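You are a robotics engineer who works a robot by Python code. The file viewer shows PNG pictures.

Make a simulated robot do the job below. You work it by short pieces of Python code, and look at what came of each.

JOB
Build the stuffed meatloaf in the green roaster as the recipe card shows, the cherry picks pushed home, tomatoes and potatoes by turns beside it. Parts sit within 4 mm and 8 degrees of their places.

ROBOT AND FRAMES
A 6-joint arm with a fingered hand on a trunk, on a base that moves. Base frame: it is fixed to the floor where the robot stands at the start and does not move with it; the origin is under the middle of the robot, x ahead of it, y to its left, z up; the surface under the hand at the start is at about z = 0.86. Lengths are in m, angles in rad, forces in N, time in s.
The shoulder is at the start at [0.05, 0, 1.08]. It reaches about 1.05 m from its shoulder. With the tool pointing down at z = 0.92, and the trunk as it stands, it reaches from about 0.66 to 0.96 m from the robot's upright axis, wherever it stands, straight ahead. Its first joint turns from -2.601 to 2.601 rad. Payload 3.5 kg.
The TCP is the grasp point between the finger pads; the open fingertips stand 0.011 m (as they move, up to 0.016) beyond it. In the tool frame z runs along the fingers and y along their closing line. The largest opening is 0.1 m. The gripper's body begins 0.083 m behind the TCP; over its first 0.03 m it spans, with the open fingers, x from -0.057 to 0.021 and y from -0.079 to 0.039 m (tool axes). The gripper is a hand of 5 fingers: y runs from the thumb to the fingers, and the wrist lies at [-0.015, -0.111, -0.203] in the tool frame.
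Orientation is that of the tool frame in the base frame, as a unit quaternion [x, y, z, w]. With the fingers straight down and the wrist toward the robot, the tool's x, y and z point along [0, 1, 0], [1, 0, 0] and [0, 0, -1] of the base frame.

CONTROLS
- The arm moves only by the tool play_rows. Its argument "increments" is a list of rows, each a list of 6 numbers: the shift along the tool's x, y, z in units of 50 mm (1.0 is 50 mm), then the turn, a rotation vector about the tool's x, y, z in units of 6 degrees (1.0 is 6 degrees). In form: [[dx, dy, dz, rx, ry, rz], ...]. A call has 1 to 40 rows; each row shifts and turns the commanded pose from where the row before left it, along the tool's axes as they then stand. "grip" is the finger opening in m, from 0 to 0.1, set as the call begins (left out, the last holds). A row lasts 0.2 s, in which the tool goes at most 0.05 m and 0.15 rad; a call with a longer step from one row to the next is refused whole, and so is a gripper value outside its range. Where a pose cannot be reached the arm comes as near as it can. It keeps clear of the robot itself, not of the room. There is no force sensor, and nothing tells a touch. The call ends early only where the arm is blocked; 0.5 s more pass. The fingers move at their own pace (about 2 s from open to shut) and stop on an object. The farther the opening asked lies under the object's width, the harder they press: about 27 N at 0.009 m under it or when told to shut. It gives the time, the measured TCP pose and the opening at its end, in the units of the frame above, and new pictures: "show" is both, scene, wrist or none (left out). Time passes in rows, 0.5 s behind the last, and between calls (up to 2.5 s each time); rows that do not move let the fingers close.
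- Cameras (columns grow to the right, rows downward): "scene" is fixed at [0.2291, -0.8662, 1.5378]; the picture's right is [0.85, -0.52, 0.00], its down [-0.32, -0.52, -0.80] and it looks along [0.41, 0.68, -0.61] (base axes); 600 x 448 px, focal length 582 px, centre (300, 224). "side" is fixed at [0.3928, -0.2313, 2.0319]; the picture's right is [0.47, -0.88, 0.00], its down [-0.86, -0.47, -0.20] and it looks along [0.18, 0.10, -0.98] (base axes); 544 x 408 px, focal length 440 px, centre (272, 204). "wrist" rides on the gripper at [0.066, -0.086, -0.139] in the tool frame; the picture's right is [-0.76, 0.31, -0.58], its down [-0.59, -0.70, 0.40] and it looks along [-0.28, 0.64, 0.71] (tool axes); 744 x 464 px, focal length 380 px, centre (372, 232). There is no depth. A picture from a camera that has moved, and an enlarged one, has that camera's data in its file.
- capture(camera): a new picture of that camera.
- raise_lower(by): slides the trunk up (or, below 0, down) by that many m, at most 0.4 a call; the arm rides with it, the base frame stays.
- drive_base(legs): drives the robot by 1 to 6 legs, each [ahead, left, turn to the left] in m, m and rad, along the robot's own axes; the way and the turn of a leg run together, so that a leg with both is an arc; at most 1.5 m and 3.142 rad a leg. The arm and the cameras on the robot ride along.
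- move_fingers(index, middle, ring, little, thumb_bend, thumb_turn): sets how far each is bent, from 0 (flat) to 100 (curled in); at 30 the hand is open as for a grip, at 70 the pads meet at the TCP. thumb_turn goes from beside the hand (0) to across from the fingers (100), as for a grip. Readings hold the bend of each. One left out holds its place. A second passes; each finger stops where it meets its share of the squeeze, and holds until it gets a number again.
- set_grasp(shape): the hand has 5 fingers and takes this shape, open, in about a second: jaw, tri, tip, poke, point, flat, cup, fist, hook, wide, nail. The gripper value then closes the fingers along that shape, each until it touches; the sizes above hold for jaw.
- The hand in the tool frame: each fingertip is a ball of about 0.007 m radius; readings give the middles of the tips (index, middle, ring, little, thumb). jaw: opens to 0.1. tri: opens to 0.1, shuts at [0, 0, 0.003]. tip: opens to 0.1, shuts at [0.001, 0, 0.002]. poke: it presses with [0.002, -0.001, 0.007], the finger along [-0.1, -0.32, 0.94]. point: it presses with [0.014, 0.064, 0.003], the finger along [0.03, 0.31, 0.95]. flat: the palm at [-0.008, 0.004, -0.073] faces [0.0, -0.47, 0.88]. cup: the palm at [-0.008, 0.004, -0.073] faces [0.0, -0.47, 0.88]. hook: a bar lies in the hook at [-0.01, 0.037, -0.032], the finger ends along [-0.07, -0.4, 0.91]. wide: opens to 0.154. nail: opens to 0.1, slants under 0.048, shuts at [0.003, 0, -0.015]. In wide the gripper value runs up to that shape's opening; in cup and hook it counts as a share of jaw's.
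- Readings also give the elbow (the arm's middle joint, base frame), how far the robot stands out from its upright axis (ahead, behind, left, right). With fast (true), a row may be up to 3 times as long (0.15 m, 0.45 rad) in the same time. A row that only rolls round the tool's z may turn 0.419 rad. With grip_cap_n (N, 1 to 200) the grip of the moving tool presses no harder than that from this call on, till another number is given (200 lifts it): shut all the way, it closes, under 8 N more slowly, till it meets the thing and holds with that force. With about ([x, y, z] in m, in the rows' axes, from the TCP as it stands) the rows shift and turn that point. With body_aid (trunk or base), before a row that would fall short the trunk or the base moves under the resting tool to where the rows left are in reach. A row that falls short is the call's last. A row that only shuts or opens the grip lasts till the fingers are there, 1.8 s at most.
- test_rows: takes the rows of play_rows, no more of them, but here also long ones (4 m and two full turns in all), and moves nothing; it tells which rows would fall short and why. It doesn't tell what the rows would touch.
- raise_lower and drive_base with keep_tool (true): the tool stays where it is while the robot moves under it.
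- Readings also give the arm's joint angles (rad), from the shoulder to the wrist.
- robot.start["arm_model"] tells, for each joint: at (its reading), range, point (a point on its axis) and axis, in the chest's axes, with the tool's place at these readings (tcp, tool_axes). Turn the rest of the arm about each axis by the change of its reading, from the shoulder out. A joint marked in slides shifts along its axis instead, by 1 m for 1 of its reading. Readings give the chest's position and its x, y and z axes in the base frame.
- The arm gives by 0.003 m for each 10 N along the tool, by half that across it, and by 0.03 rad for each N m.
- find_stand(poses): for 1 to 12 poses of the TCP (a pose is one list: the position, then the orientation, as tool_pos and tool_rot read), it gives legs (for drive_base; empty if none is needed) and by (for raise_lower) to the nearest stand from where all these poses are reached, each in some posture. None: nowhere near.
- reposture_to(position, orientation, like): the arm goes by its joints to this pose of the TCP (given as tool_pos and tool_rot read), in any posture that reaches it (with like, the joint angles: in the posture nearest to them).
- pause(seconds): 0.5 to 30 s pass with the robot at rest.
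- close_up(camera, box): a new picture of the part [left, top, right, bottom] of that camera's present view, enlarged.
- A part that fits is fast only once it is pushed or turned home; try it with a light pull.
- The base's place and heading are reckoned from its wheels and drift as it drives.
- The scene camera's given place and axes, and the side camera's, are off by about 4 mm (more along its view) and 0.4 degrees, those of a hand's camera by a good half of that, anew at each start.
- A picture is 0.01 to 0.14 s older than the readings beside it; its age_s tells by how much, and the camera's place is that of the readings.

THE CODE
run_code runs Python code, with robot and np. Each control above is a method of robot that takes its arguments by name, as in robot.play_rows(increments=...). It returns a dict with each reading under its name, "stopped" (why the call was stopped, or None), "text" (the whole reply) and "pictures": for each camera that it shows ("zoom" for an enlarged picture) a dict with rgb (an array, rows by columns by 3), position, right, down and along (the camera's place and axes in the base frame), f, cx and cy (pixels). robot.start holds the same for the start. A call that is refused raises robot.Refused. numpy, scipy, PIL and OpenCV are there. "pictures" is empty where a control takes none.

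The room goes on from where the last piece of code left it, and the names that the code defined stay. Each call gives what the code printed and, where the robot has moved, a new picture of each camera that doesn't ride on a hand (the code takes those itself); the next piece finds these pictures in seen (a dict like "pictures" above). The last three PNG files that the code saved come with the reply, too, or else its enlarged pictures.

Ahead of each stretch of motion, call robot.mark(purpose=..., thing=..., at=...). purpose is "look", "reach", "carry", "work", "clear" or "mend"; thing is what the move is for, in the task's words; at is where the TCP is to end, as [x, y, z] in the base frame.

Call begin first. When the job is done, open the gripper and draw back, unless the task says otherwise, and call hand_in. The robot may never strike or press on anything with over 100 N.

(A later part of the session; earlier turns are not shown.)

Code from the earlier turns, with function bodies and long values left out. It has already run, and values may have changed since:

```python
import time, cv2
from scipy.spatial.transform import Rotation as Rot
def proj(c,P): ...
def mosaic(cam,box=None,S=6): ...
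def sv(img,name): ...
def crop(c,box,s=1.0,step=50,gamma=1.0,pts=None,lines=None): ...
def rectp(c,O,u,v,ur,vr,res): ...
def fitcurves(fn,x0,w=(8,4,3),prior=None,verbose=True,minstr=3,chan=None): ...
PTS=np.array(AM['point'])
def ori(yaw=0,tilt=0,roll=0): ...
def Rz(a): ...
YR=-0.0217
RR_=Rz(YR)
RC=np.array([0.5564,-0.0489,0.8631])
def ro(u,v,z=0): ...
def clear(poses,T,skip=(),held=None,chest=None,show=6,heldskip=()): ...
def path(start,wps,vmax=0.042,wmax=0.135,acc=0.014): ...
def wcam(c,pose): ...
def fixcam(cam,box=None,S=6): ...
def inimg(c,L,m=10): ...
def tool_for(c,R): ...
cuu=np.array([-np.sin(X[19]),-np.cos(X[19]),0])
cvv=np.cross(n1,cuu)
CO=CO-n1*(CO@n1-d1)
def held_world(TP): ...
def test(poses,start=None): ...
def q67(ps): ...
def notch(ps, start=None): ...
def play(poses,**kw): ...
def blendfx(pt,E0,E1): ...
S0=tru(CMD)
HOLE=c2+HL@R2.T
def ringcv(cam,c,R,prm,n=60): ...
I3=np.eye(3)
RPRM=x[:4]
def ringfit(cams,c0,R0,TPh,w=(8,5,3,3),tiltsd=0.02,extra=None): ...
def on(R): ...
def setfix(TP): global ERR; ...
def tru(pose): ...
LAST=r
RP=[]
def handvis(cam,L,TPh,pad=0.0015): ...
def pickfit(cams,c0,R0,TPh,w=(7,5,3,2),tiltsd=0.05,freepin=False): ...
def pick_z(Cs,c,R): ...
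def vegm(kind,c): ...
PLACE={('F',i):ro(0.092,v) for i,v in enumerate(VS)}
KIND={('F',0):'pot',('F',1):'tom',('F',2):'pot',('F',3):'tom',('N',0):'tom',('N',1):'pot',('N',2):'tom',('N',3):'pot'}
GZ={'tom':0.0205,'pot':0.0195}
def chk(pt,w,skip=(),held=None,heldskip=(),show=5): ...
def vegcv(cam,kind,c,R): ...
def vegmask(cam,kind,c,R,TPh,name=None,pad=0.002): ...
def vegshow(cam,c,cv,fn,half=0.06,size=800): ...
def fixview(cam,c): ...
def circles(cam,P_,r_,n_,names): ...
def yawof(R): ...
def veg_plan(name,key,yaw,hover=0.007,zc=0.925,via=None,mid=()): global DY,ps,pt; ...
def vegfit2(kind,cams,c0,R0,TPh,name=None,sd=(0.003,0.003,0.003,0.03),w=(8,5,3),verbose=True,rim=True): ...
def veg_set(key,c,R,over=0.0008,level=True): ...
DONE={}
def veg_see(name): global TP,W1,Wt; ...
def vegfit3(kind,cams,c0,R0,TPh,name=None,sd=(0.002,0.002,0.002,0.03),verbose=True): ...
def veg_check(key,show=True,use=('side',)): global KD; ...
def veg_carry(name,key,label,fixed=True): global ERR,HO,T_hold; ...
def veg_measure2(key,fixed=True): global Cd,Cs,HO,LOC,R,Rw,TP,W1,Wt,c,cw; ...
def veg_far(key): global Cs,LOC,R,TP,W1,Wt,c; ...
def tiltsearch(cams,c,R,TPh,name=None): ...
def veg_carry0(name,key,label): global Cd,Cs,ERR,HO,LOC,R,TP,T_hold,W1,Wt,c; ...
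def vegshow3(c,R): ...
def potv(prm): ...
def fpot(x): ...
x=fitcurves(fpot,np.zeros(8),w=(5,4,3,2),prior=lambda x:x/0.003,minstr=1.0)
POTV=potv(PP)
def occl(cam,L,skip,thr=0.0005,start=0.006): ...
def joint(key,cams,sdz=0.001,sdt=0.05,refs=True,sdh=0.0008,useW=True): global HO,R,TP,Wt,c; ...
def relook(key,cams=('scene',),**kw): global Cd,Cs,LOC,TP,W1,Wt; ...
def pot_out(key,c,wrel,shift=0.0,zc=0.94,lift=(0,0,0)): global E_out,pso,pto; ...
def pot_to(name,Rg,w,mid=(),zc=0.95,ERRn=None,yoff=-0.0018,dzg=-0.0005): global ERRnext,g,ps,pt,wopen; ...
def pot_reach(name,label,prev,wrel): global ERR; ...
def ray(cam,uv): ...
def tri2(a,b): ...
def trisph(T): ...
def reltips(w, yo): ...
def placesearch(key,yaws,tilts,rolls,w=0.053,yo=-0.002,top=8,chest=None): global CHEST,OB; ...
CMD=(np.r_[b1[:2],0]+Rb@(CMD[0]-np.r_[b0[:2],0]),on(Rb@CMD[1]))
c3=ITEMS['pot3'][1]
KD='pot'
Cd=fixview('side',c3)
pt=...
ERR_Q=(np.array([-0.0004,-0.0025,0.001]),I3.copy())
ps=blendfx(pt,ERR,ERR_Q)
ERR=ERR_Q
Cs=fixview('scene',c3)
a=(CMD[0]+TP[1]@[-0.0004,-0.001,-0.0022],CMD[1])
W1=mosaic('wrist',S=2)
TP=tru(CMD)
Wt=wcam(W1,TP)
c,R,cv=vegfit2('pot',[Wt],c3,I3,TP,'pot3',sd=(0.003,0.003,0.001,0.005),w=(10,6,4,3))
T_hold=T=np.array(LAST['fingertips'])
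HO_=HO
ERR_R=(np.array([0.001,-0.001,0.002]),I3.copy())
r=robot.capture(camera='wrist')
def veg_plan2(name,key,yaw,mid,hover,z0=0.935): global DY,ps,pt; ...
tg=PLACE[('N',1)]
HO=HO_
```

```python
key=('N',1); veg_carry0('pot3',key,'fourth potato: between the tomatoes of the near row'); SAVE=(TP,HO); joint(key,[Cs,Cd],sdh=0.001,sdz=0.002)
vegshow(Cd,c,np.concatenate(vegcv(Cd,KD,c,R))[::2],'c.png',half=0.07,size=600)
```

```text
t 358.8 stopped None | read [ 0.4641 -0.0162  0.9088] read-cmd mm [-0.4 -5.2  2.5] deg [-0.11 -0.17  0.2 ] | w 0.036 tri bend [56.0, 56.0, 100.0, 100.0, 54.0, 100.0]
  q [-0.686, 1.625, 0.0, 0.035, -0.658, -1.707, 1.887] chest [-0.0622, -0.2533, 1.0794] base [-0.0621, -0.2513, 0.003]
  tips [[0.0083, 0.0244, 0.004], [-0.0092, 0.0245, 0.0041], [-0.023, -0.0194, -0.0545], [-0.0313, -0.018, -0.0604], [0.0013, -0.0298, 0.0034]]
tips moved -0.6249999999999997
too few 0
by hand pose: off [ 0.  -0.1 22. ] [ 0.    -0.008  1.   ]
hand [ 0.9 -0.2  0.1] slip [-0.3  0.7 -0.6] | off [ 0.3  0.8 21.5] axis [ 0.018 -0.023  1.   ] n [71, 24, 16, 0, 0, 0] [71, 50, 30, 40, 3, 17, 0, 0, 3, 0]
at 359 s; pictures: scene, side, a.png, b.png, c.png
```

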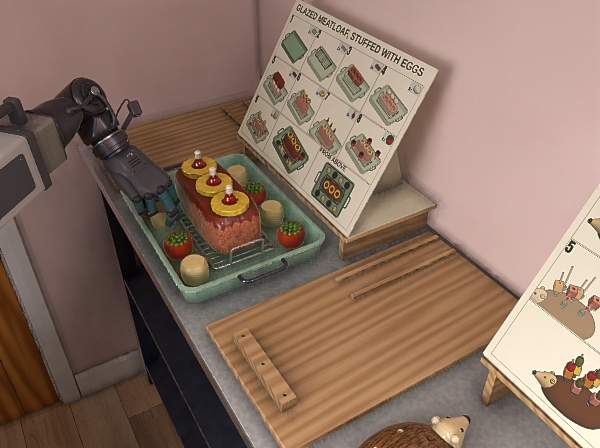

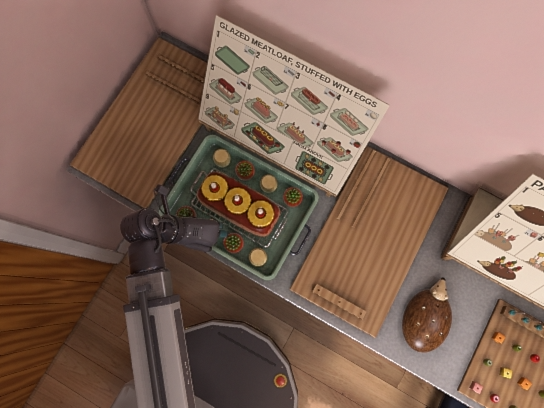

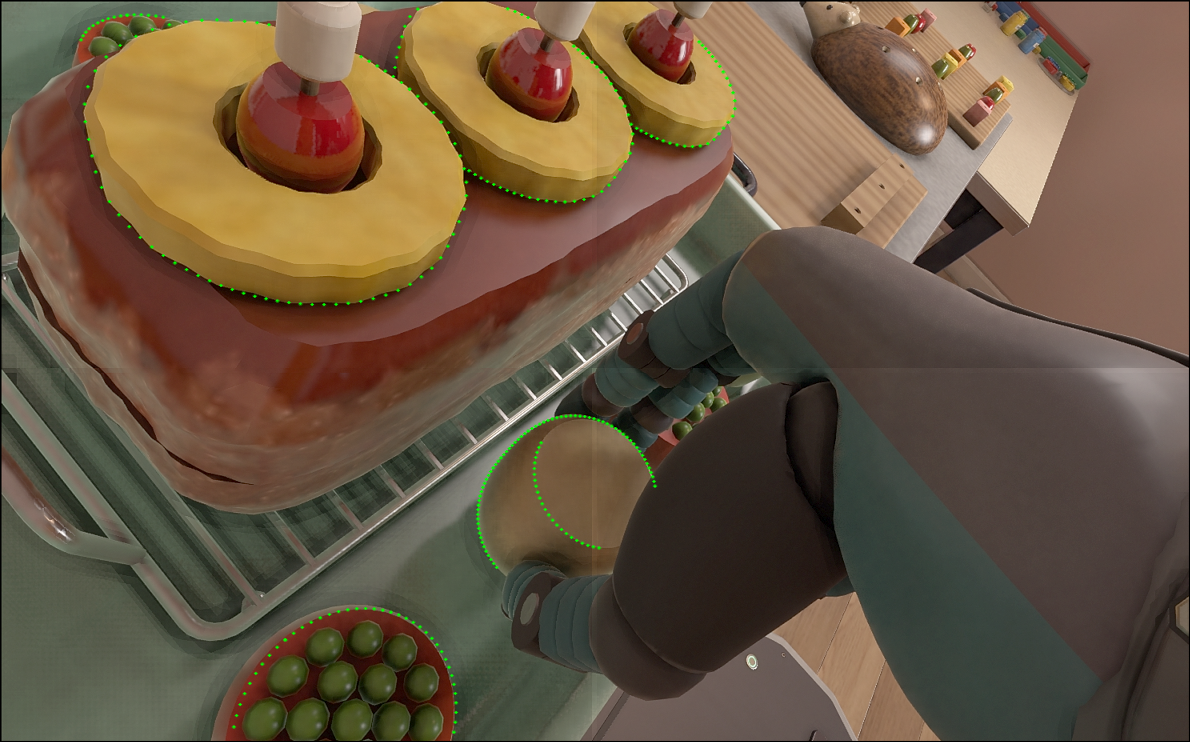

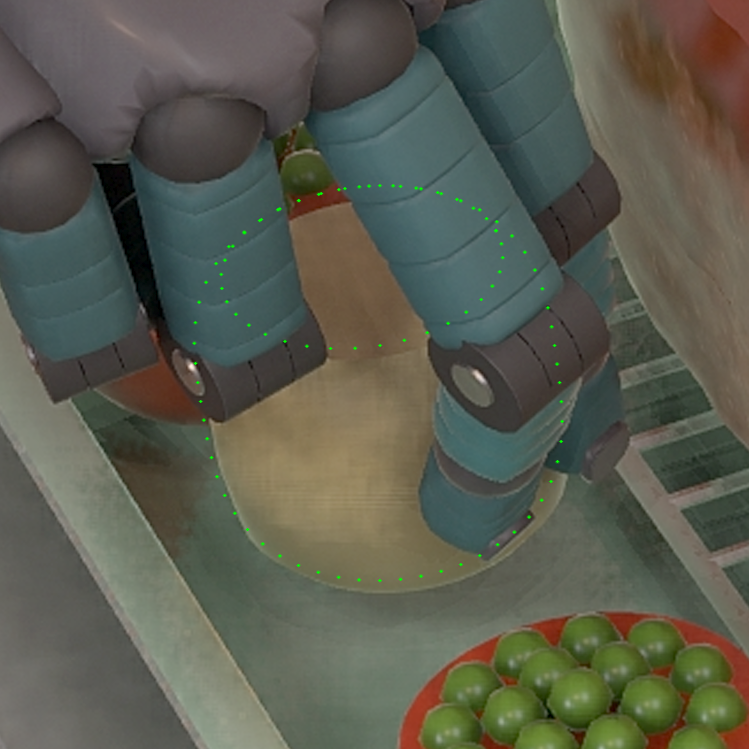

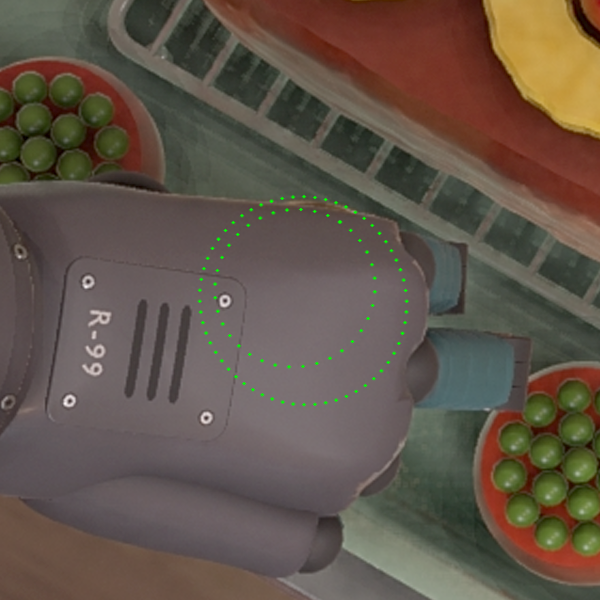

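```python
print(RPRM)
def joint2(key,sdz=0.002,sdt=0.05,sdh=0.001,pad=-0.001,zfix=None):
    global TP,HO,Wt,c,R
    TP0=TP; HO0=HO; x=np.zeros(11)
    def P(x):
        T_=(TP0[0]+x[:3],on(Rot.from_rotvec(x[8:]).as_matrix()@TP0[1])); R0=T_[1]@HO0[1]; ctr=T_[0]+T_[1]@HO0[0]+R0[:,2]*GZ[KD]
        R=on(Rot.from_rotvec([x[6],x[7],0]).as_matrix()@R0); return T_,ctr+x[3:6]-R[:,2]*GZ[KD],R
    def refc(W):
        o=[]
        for k2 in DONE:
            for j,L in enumerate(vegcv(W,KIND[k2],np.r_[DONE[k2][:2],RC[2]],I3)): 
                if j==1: o.append((L,'P%s%d'%k2))
        for i in range(3): o.append((ringcv(W,RP[i],I3,RPRM)[0],'ringP%d'%i))
        return o
    for w in((10,7,4),(3,2)):
        T_,c,R=P(x); W=wcam(W1,T_); MS=[vegmask(W,KD,c,R,T_),vegmask(Cs,KD,c,R,T_,pad=pad)]; hv=vegm(KD,c); RM=[]
        for L,n in refc(W):
            m=occl(W,L,(n,'loafTP') if n[:4]=='ring' else (n,))&handvis(W,L,T_,0.003); d=L-W['pos']; m&=hv(W['pos']+d[:,None,:]*np.linspace(0.2,1,50)[None,:,None]).min(1)>0.002
            if n[:4]=='ring': m&=np.arange(len(m))%4==0
            RM.append(m)
        def f(x):
            T_,c,R=P(x); W=wcam(W1,T_)
            return [(cam,L,m) for cam,ms in zip((W,Cs,Cs),MS+MS[1:]) for L,m in zip(vegcv(cam,KD,c,R),ms)]+[(W,L,m) for (L,n),m in zip(refc(W),RM) if m.sum()>3]
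        x=fitcurves(f,x,w=w,prior=lambda x:np.r_[x/np.array([0.002,0.002,sdz,sdh,sdh,sdh,sdt,sdt,0.003,0.003,0.003]),[] if zfix is None else [(P(x)[1][2]-zfix)/0.0001]],minstr=1.0,verbose=False)
    TP,c,R=P(x); Wt=wcam(W1,TP); HO=(TP[1].T@(c-TP[0]),on(TP[1].T@R))
    print('hand',(x[:3]*1000).round(1),np.degrees(x[8:]).round(2),'slip',(x[3:6]*1000).round(1),'| off',((c-PLACE[key])*1000).round(1),'axis',R[:,2].round(3),'n',[int(m.sum()) for ms in MS for m in ms],[int(m.sum()) for m in RM])
    pts=np.concatenate([L[m] for cam,L,m in f(x) if cam['f']==Wt['f']]); sv(crop(Wt,[0,0,1488,928],0.8,step=0,gamma=0.7,pts=pts),'a.png')
    vegshow(Cs,c,np.concatenate(vegcv(Cs,KD,c,R))[::2],'b.png',half=0.05,size=750)
TP,HO=SAVE; joint2(key); print('potato in tool',(TP[1].T@(c+R[:,2]*0.019-TP[0])).round(4))
print(clear([(TP[0]+PLACE[key]-c,TP[1])],np.array(LAST['fingertips']),show=7))
```

```text
[0.03245874 0.00135118 0.00950156 0.01260397]
hand [ 0.8 -1.1 -0.7] [-0.07 -0.26  0.34] slip [-0.   0.2 -1.1] | off [ 0.8 -0.9 20.2] axis [ 0.003 -0.013  1.   ] n [72, 25, 27, 4] [39, 3, 15, 0, 0, 3, 0, 18, 13, 7]
potato in tool [-0.0003 -0.0021  0.0053]
roaster 5.4 (th@0); PN2 6.5 (mf@0); PN0 6.9 (th@0); rack 9.7 (ff@0); loafTP 14.6 (ff@0); counter 15.7 (mf@0); loafB 17.0 (ff@0)
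at 359 s; pictures: a.png, b.png
```

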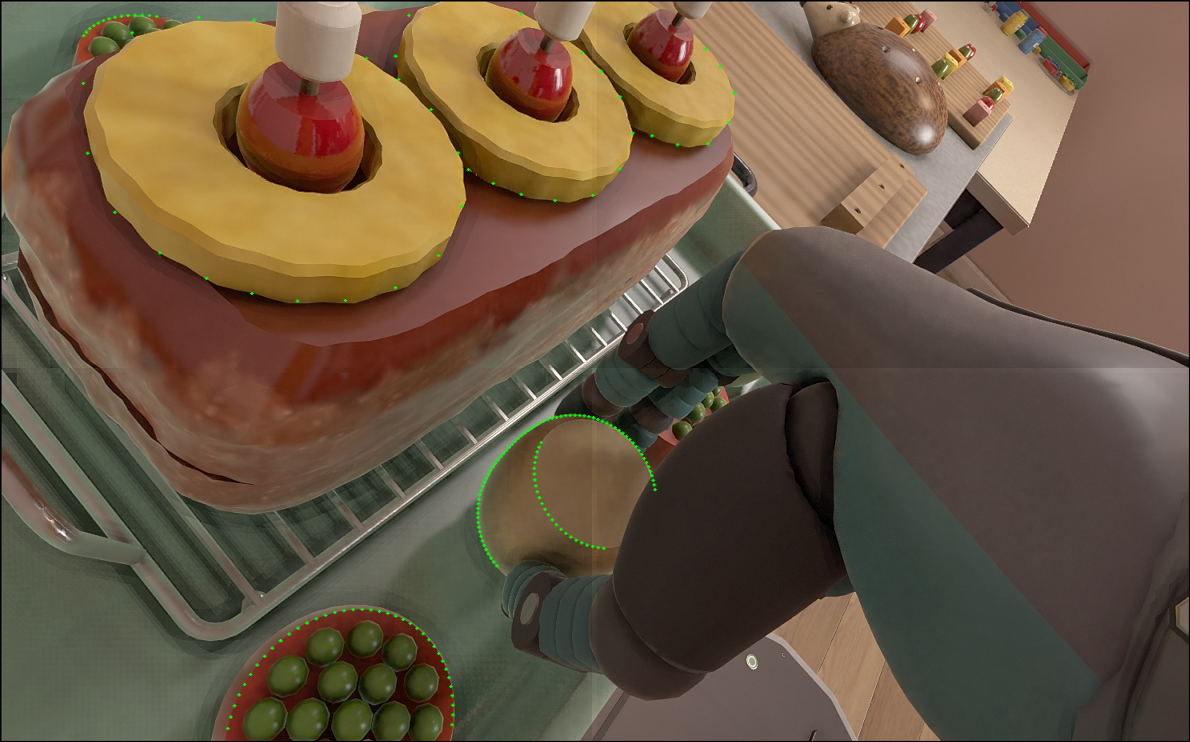

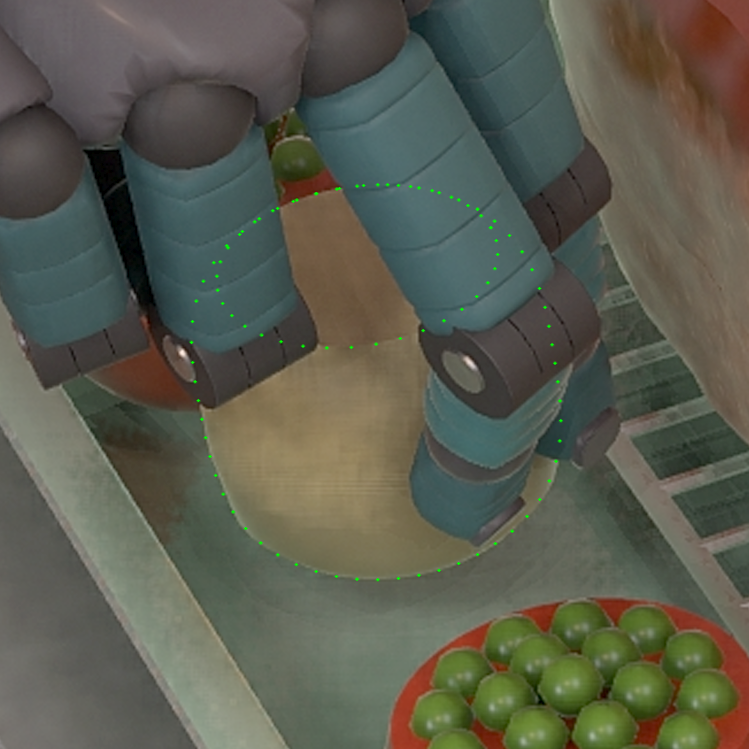

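```python
setfix(TP); veg_set(key,PLACE[key]+[0.0006,-0.0008,0.0202],I3,over=0.0006)
W1=mosaic('wrist',S=2); TP=tru(CMD); c0,_=held_world(TP); Cs=fixview('scene',c0); joint2(key,sdz=0.001); print('potato in tool',(TP[1].T@(c+R[:,2]*0.019-TP[0])).round(4))
for w in(0.049,0.051,0.053): pot_out(key,c,w,shift=-0.001,zc=0.945)
```

```text
t 360.1 stopped None | read [ 0.4636 -0.0167  0.8897] read-cmd mm [-0.3 -6.5  4.2] deg [-0.11 -0.17  0.2 ] | w 0.0375 tri bend [57.0, 56.0, 97.0, 99.0, 53.0, 100.0]
  q [-0.688, 1.585, 0.0, 0.033, -0.654, -1.676, 1.913] chest [-0.0624, -0.2534, 1.0794] base [-0.0621, -0.2513, 0.003]
  tips [[0.0087, 0.0245, 0.0037], [-0.0092, 0.0245, 0.0041], [-0.0228, -0.018, -0.0475], [-0.0326, -0.0174, -0.055], [0.0002, -0.0316, 0.0028]]
hand [ 0.  -0.6 -0.2] [-0.   -0.32  0.11] slip [-0.4  0.7  0.7] | off [-0.1 -0.  -0.2] axis [-0.002 -0.009  1.   ] n [72, 25, 21, 4] [41, 0, 0, 0, 0, 0, 0, 12, 8, 6]
potato in tool [-0.0003 -0.0029  0.0046]
rows 6 | PN1 -0.6 (th@0); PN2 2.9 (mf@0); roaster 4.9 (th@0); PN0 6.2 (th@0); rack 10.4 (ff@0); loafTP 12.5 (ff@0); loafB 15.4 (ff@0)
(np.float64(0.233), 6) ([], 'every row is in reach')
rows 6 | PN1 0.4 (th@0); PN2 2.3 (mf@0); roaster 4.6 (th@0); PN0 5.7 (th@0); rack 10.2 (ff@0); loafTP 12.3 (ff@0); loafB 15.1 (ff@0)
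(np.float64(0.233), 6) ([], 'every row is in reach')
rows 6 | PN1 1.4 (th@0); PN2 1.7 (mf@0); roaster 4.4 (th@0); PN0 5.2 (th@0); rack 10.0 (ff@0); loafTP 12.2 (ff@0); loafB 14.8 (ff@0)
(np.float64(0.233), 6) ([], 'every row is in reach')
at 360 s; pictures: scene, side, a.png, b.png
```

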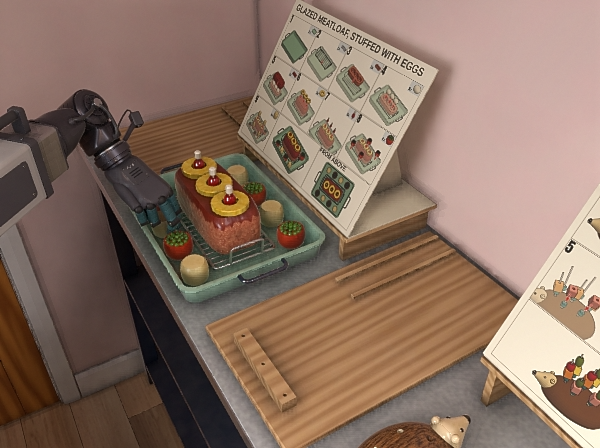

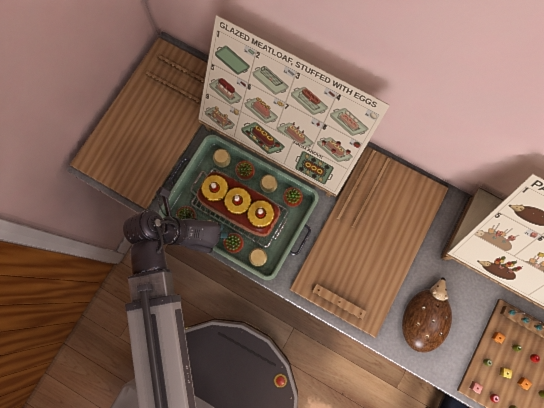

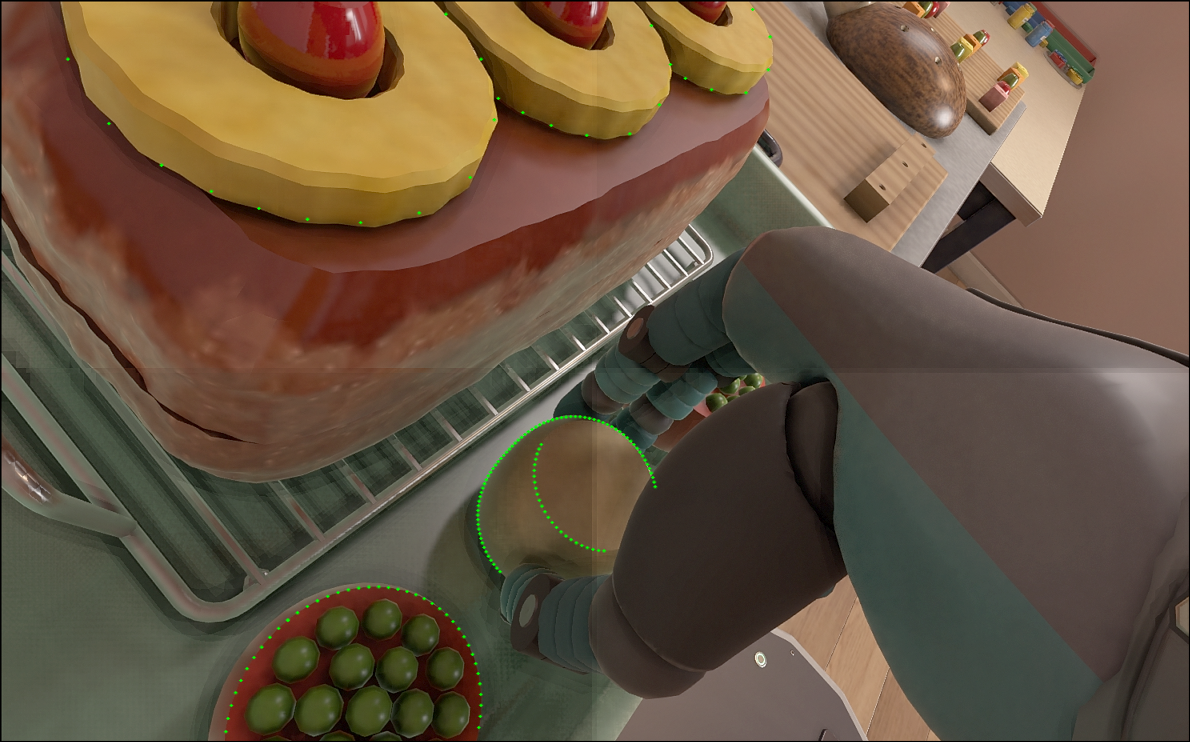

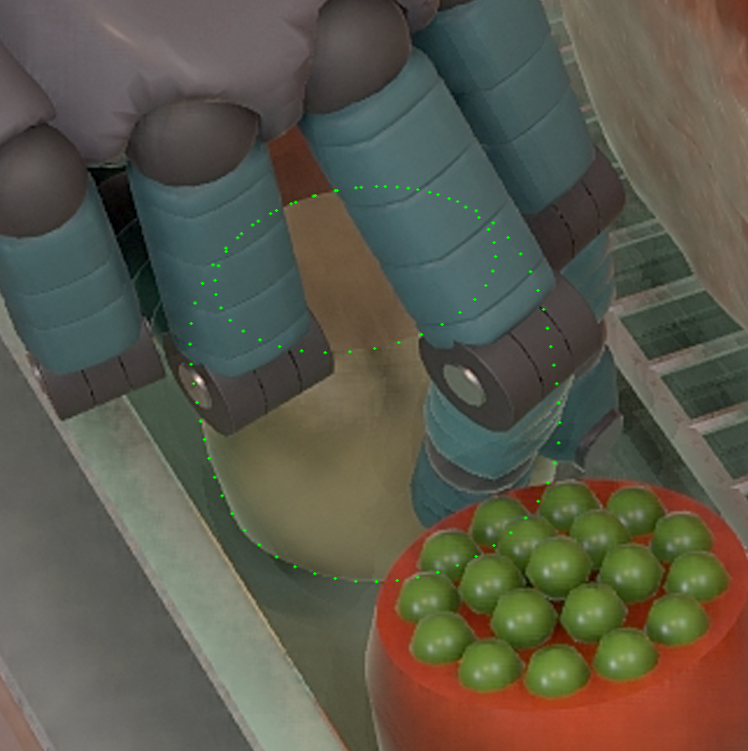

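```python
p0,R0=TP; p1=p0+R0[:,1]*-0.0018; DONE[key]=c
pto=[(p0,R0),(p0+R0[:,1]*-0.0006,R0)]+path((p1,R0),[(np.array([p1[0],p1[1],0.95]),R0,0,0.028)],acc=0.012); pto=pto[:2]+[(p1+[0,0,0.001],R0)]+pto[2:]
chk(pto[2:],0.051,skip=('boardR','counter'),show=5)
E_out=(TP[0]-CMD[0],on(TP[1]@CMD[1].T)); pso=blendfx(pto,E_out,E_out); print(notch(pso),test(pso))
pe=np.array([0.445,0.10,1.07]); Re=ori(-45,5,0)
pt=path(pto[-1],[(np.array([p1[0]-0.004,p1[1]+0.012,1.02]),R0,0.05),(pe,Re,0)],acc=0.012); chk([pto[-1]]+pt,0.1,show=6); ps=blendfx(pt,E_out,E_out); print(notch(ps,pso[-1]),test(ps,pso[-1]),q67(ps)[:,3].round(3))
```

```text
rows 6 | PN1 1.8 (th@0); PN2 3.7 (mf@0); roaster 4.4 (th@0); PN0 5.1 (th@0); rack 11.1 (ff@0)
(np.float64(0.225), 7) ([], 'every row is in reach')
rows 10 | loafTP 13.5 (ff@0); ringP1 25.9 (ff@0); PN2 36.0 (mf@0); PN0 39.2 (th@0); loafB 39.7 (ff@0); ringP2 44.9 (ff@0)
(np.float64(0.128), 3) ([], 'every row is in reach') [0.042 0.045 0.052 0.062 0.07  0.079 0.087 0.092 0.094]
at 360 s; pictures: scene, side
```

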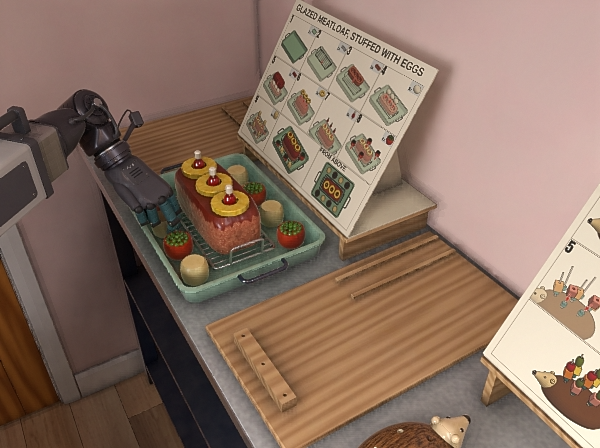

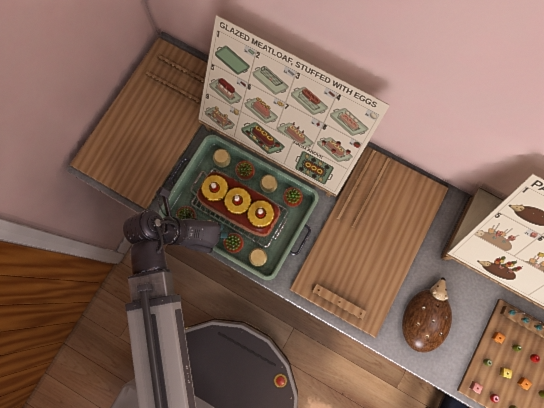

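```python
robot.mark(purpose='clear',thing='fourth potato: let go and draw back from the roaster',at=[float(v) for v in pe])
play(pso,grip=0.051); play(ps,grip=0.1,grip_cap_n=200); ERR=E_out; TP=tru(CMD)
for k in sorted(DONE): veg_check(k,False)
Cd=fixcam('side',[150,125,330,290]); Cs=fixcam('scene',[110,135,335,315])
pl=np.concatenate([np.concatenate(vegcv(Cd,KIND[k],PLACE[k],I3))[::3] for k in PLACE]); sv(crop(Cd,[0,0,1080,990],1.15,step=0,gamma=0.75,pts=pl),'a.png')
sv(crop(Cs,[0,0,1350,1080],1.0,step=0,gamma=0.75),'b.png')
W1=mosaic('wrist',S=2); sv(crop(W1,[0,0,1488,928],0.85,step=0,gamma=0.75),'c.png')
```

```text
t 362.9 stopped None | read [ 0.4626 -0.0148  0.951 ] read-cmd mm [-0.7 -6.3  2. ] deg [-0.2  -0.18 -0.28] | w 0.0531 tri bend [49.0, 49.0, 93.0, 96.0, 49.0, 100.0]
  q [-0.691, 1.705, 0.0, 0.04, -0.667, -1.778, 1.848] chest [-0.0623, -0.2533, 1.0794] base [-0.0621, -0.2513, 0.003]
  tips [[0.0083, 0.0323, 0.0043], [-0.0091, 0.0327, 0.004], [-0.0246, -0.0169, -0.0406], [-0.0332, -0.0163, -0.0489], [0.0006, -0.0329, 0.0029]]
t 365.1 stopped None | read [0.4432 0.0974 1.0716] read-cmd mm [ 0.  -5.3  2.6] deg [-0.21 -0.08 -0.34] | w 0.0999 tri bend [30.0, 30.0, 93.0, 96.0, 28.0, 98.0]
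  q [-0.852, 1.915, 0.0, 0.094, -0.67, -1.829, 1.471] chest [-0.0623, -0.2531, 1.0794] base [-0.0621, -0.2513, 0.003]
  tips [[0.0088, 0.0557, -0.0004], [-0.0085, 0.0571, 0.0045], [-0.0246, -0.0169, -0.0406], [-0.0332, -0.0163, -0.0489], [-0.0004, -0.0578, 0.0028]]
('F', 0) pot off place mm [-0.2 -0.8  0. ] [148]
('F', 1) tom off place mm [0.2 0.  0. ] [147]
('F', 2) pot off place mm [0.7 0.3 0. ] [148]
('F', 3) tom off place mm [ 0.5 -0.  -0. ] [147]
('N', 0) tom off place mm [-0.5 -2.1  0. ] [147]
('N', 1) pot off place mm [-0.1 -0.4 -0. ] [148]
('N', 2) tom off place mm [-0.2 -0.9  0. ] [148]
('N', 3) pot off place mm [-0.2  0.5  0. ] [148]
at 365 s; pictures: scene, side, a.png, b.png, c.png
```

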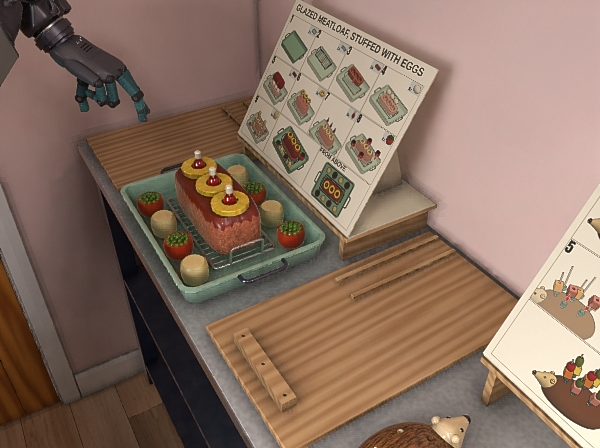

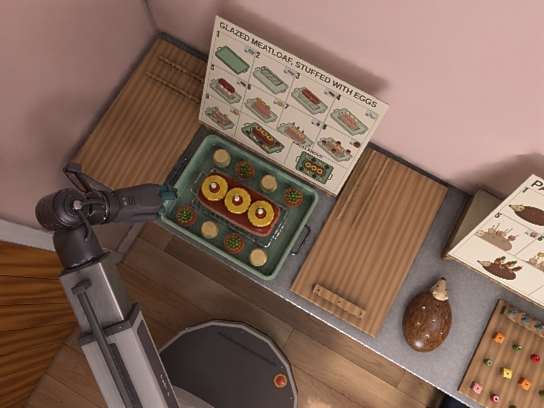

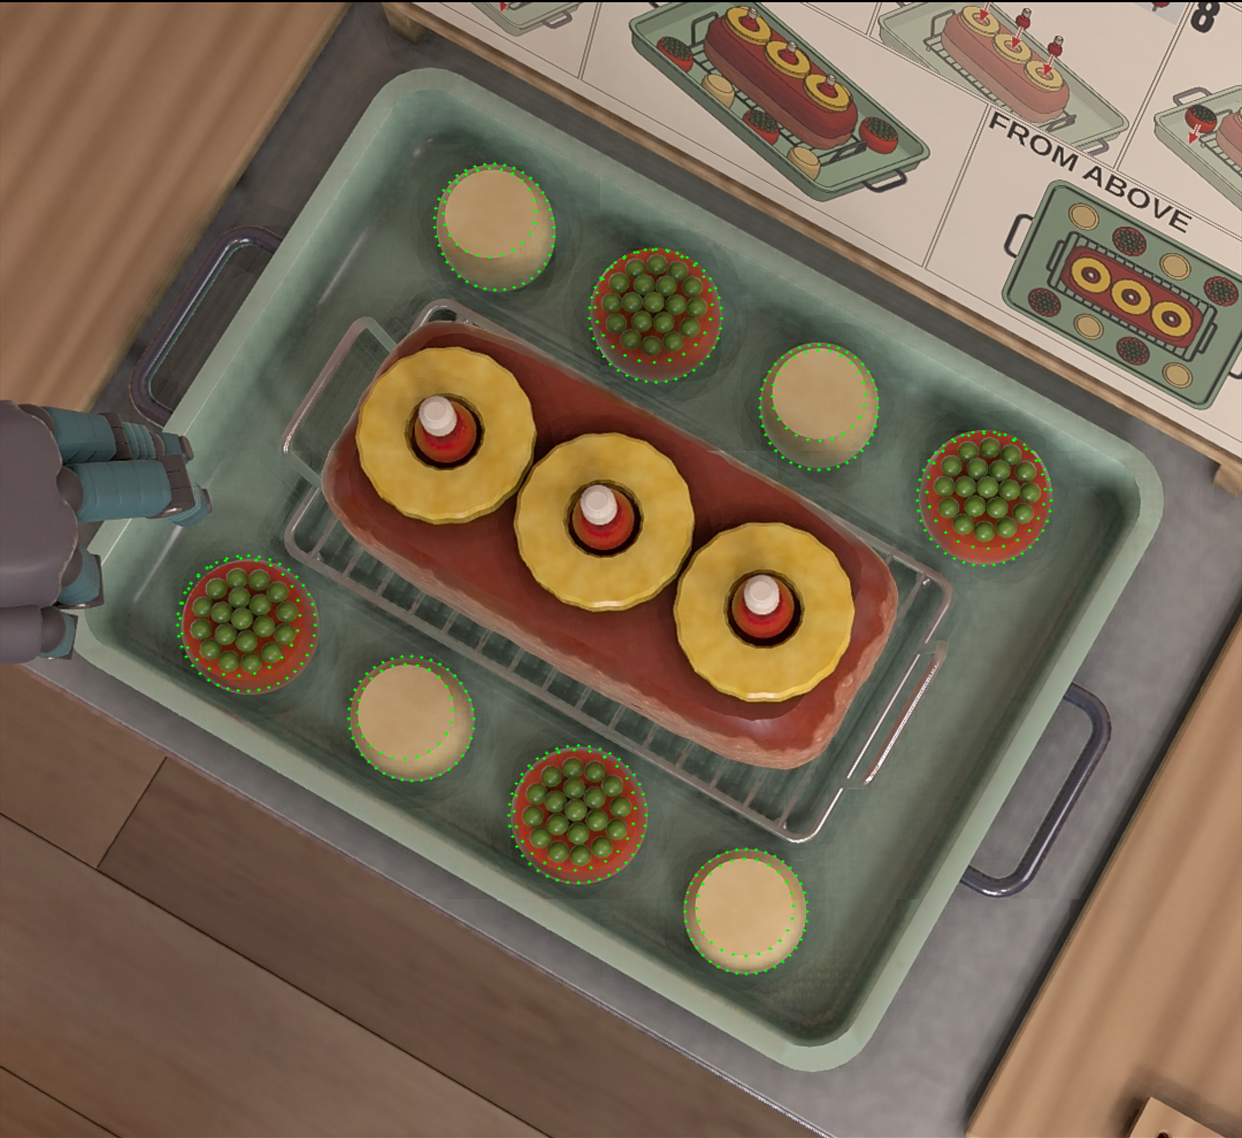

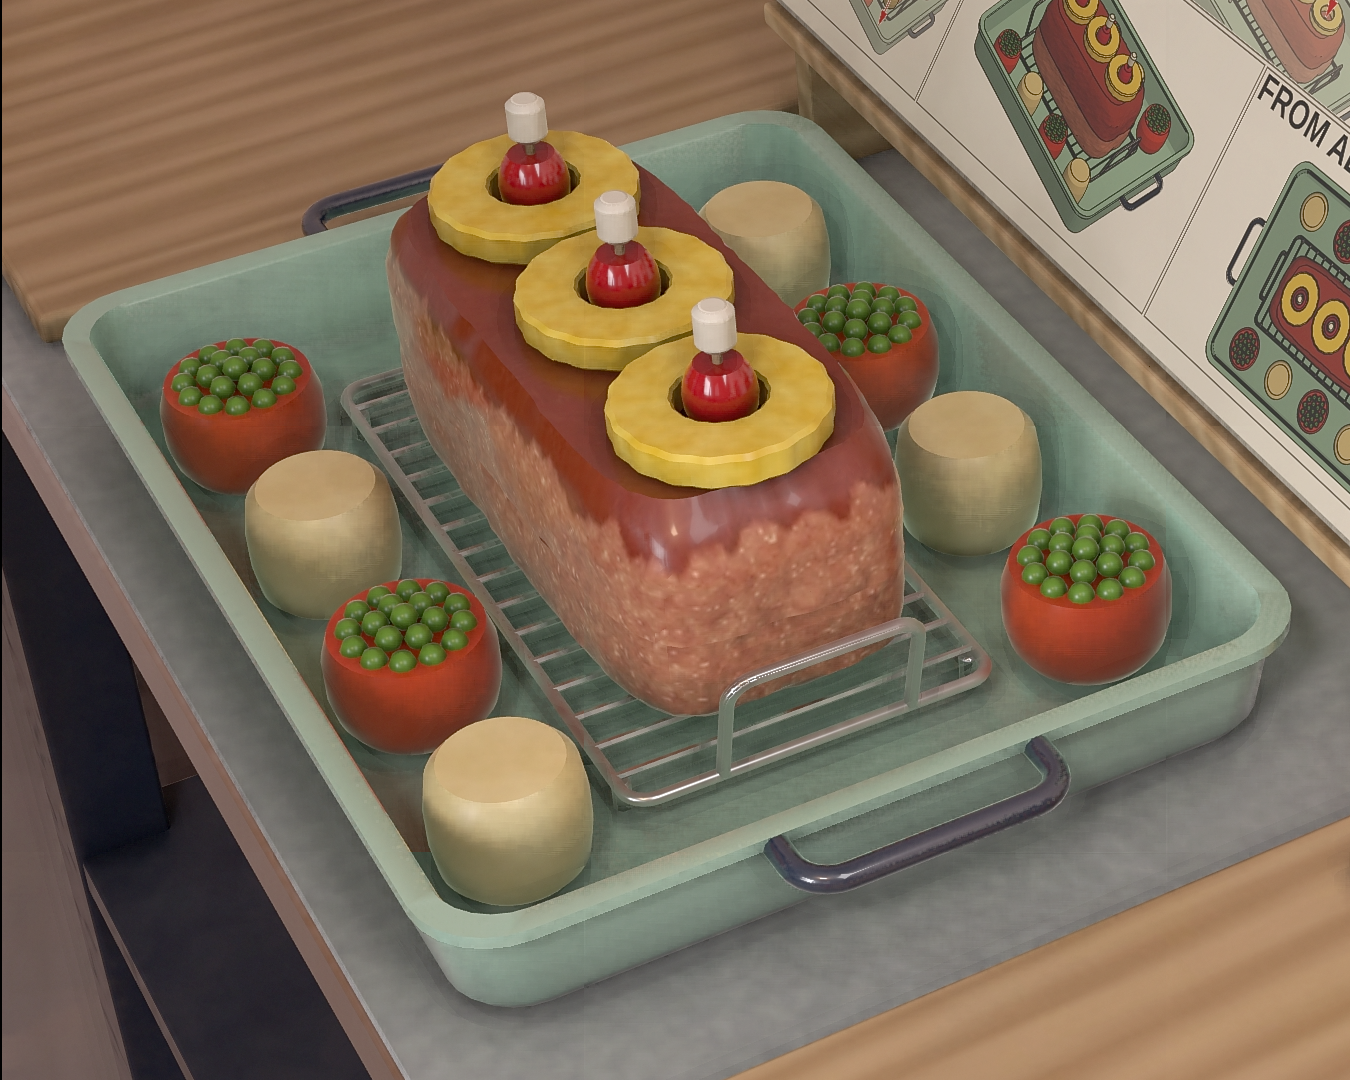

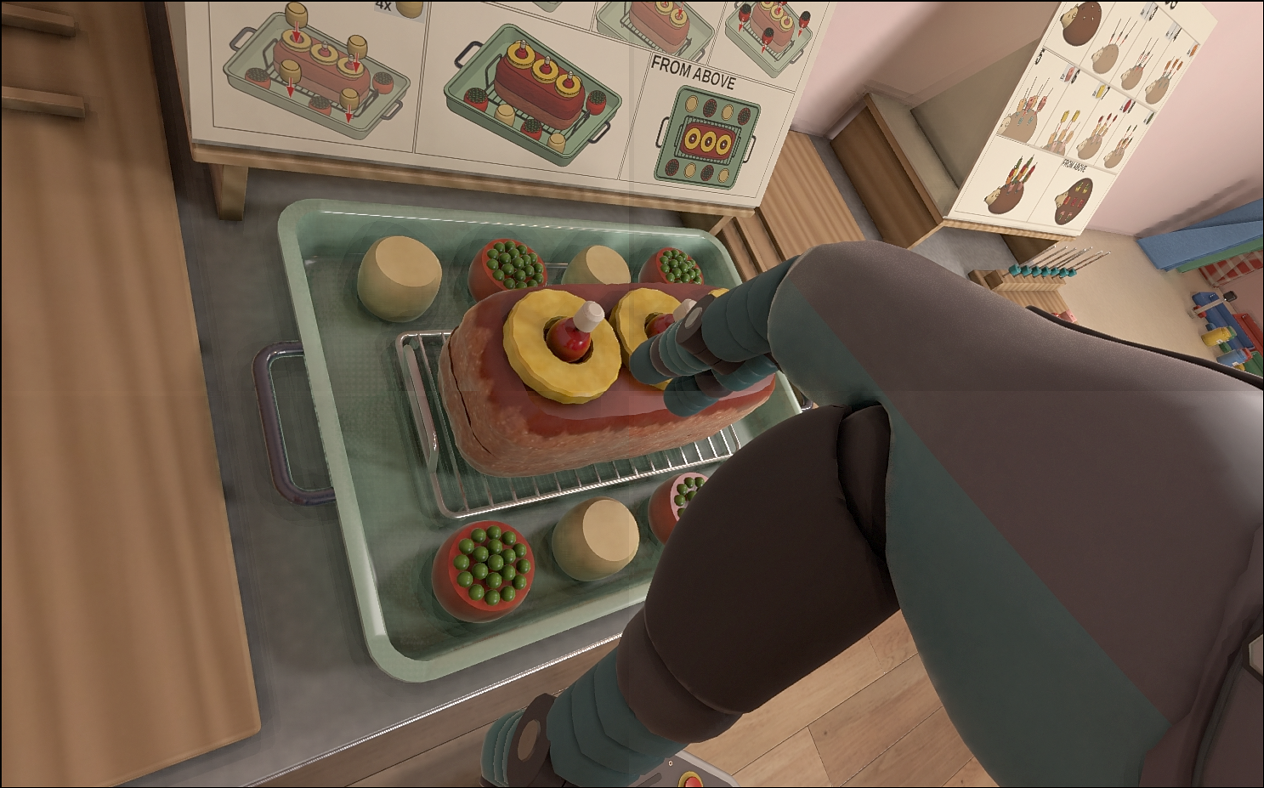

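```python
print(CO,cuu,cvv)
Cd2=fixcam('side',[280,135,350,195]); Cs2=fixcam('scene',[300,155,365,225])
for nme,cam in(('side',Cd2),('scene',Cs2)):
    print(nme,cam['rgb'].shape)
sv(np.concatenate([cv2.resize(Cd2['rgb'],None,fx=2,fy=2)[:720],cv2.resize(Cs2['rgb'],None,fx=2,fy=2)[:720]],1),'a.png')
```

```text
[0.70560826 0.15799982 0.92459523] [-0.02205454 -0.99975677  0.        ] [ 0.49989936 -0.01102773  0.86601329]
side (360, 420, 3)
scene (420, 390, 3)
at 365 s; pictures: a.png
```

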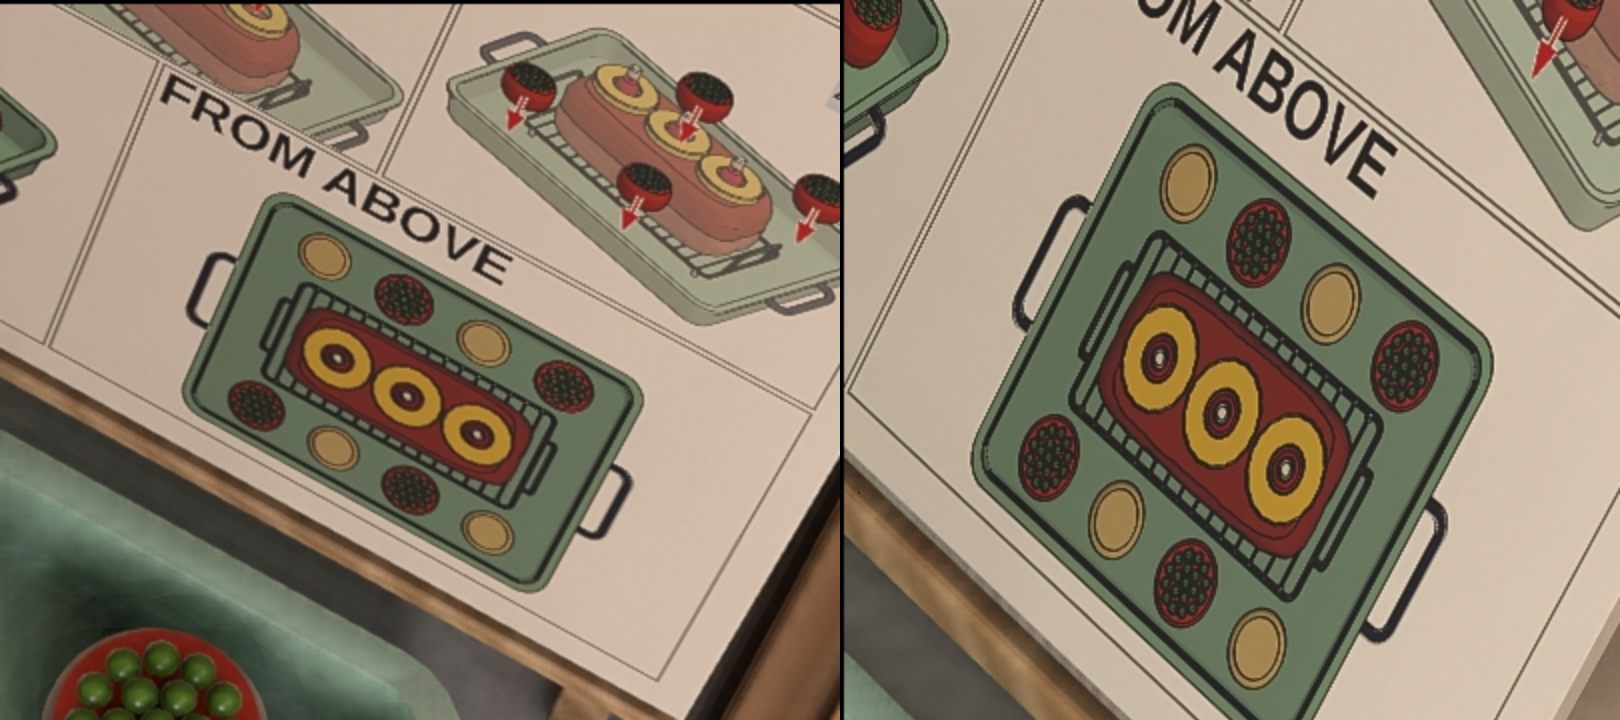

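```python
Cs2=fixcam('scene',[300,150,370,235]); res=0.0001; ur=(0.26,0.42); vr=(0.0,0.11)
A=rectp(Cs2,CO,cuu,cvv,ur,vr,res); print(A.shape)
from scipy import ndimage as ndi
f=cv2.GaussianBlur(A.astype('float32'),(0,0),1.5)
paper=(f[...,0]>150)&(f[...,2]>115)&(f[...,0]>f[...,1]); lab,n=ndi.label(ndi.binary_opening(~paper,iterations=1)); big=ndi.binary_fill_holes(lab==lab[A.shape[0]//2+60,A.shape[1]//2-200]); 
sv(A,'a.png')
```

```text
(1100, 1600, 3)
at 365 s; pictures: a.png
```

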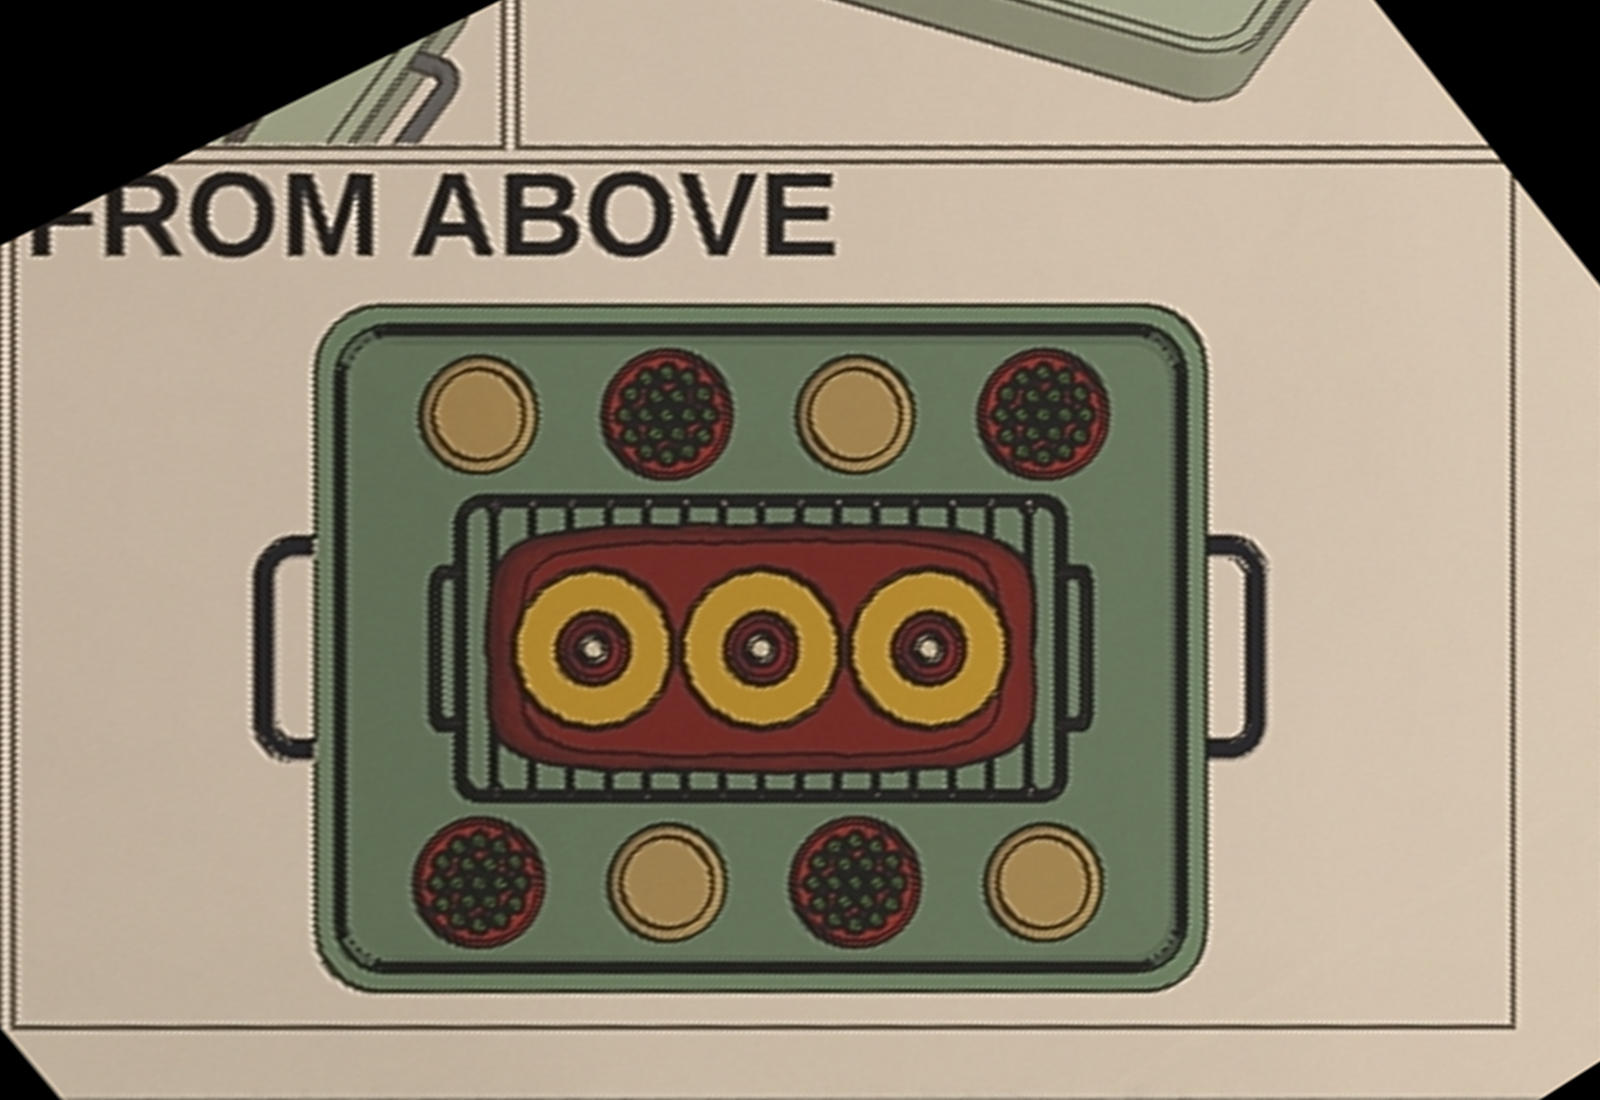

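```python
def rrect(a,b,r,z,n=160):
    o=[]
    for sx,sy,a0 in((1,1,0),(-1,1,90),(-1,-1,180),(1,-1,270)):
        t=np.radians(np.linspace(a0,a0+90,8)); o.append(np.c_[sx*(a-r)+r*np.cos(t),sy*(b-r)+r*np.sin(t)])
    P=np.concatenate(o); P=np.r_[P,P[:1]]; s=np.r_[0,np.cumsum(np.linalg.norm(np.diff(P,axis=0),axis=1))]; t=np.linspace(0,s[-1],n); return np.c_[np.interp(t,s,P[:,0]),np.interp(t,s,P[:,1]),np.full(n,z)]
def frim(x):
    L=RC+[x[0],x[1],0]+rrect(0.135+x[3],0.175+x[4],0.024,0.899-RC[2])@Rz(YR+x[2]).T
    return [(Cd,L,handvis(Cd,L,TP,0.004)&inimg(Cd,L))]
x=fitcurves(frim,np.zeros(5),w=(5,3,2),minstr=1.5); print('roaster shift mm',(x[:2]*1000).round(1),'deg',np.degrees(x[2]).round(2),'size',(x[3:]*1000).round(1))
PTS=[frim(x)[0][1]]
for i in range(3):
    cr,Rr,cv=ringfit((Cs,Cd),RP[i],I3,None); print('ring',i,'off mm (roaster frame)',(RR_.T@(cr-ro(0,0.066*(1-i),0.9543-RC[2]))*1000).round(1),'tilt',np.degrees(np.hypot(*Rr[:2,2])).round(1)); PTS.append(cv[1])
for i in range(3):
    c0=HOLE[i]+[0,0,0.0378]; cc,Rc,cv=pickfit((Cs,Cd),c0,I3,TP,w=(4,3,2),tiltsd=0.02); cz=pick_z(Cs,cc,Rc)
    print('pick',i,'off mm',(RR_.T@(cc-ro(0,0.066*(1-i),0.9543+0.0378-RC[2]))*1000).round(1),'tilt',np.degrees(np.hypot(*Rc[:2,2])).round(1),'height',((cz[2]-HOLE[i][2])*1000).round(1))
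PTS.append(RC+rrect(0.059,0.119,0.008,0.8764-0.002-RC[2])@RR_.T)
sv(crop(Cd,[0,0,1080,990],1.15,step=0,gamma=0.75,pts=np.concatenate(PTS)),'a.png')
for k in sorted(DONE):
    KD=KIND[k]; c0=np.r_[DONE[k][:2],RC[2]]; cc,Rc,cv=vegfit3(KD,[Cs,Cd],c0,I3,TP,'P%s%d'%k,verbose=False); print(k,KD,'both cams: off',(RR_.T@(cc-PLACE[k])*1000).round(1),'tilt',np.degrees(np.hypot(*Rc[:2,2])).round(1))
S0=robot.start['pictures']['side']['rgb']; S1=robot.capture(camera='side')['pictures']['side']['rgb']; sv(cv2.resize(np.concatenate([S0,S1],1),None,fx=1.4,fy=1.4),'b.png')
```

```text
Traceback (most recent call last):
  File "code241", line 9, in <module>
    x=fitcurves(frim,np.zeros(5),w=(5,3,2),minstr=1.5); print('roaster shift mm',(x[:2]*1000).round(1),'deg',np.degrees(x[2]).round(2),'size',(x[3:]*1000).round(1))
  File "code18", line 26, in fitcurves
    s=least_squares(r,x,loss='cauchy',f_scale=0.7,x_scale=0.001); x=s.x
ValueError: could not broadcast input array from shape (144,) into shape (145,)
at 365 s; pictures: none, as the robot has not moved
```

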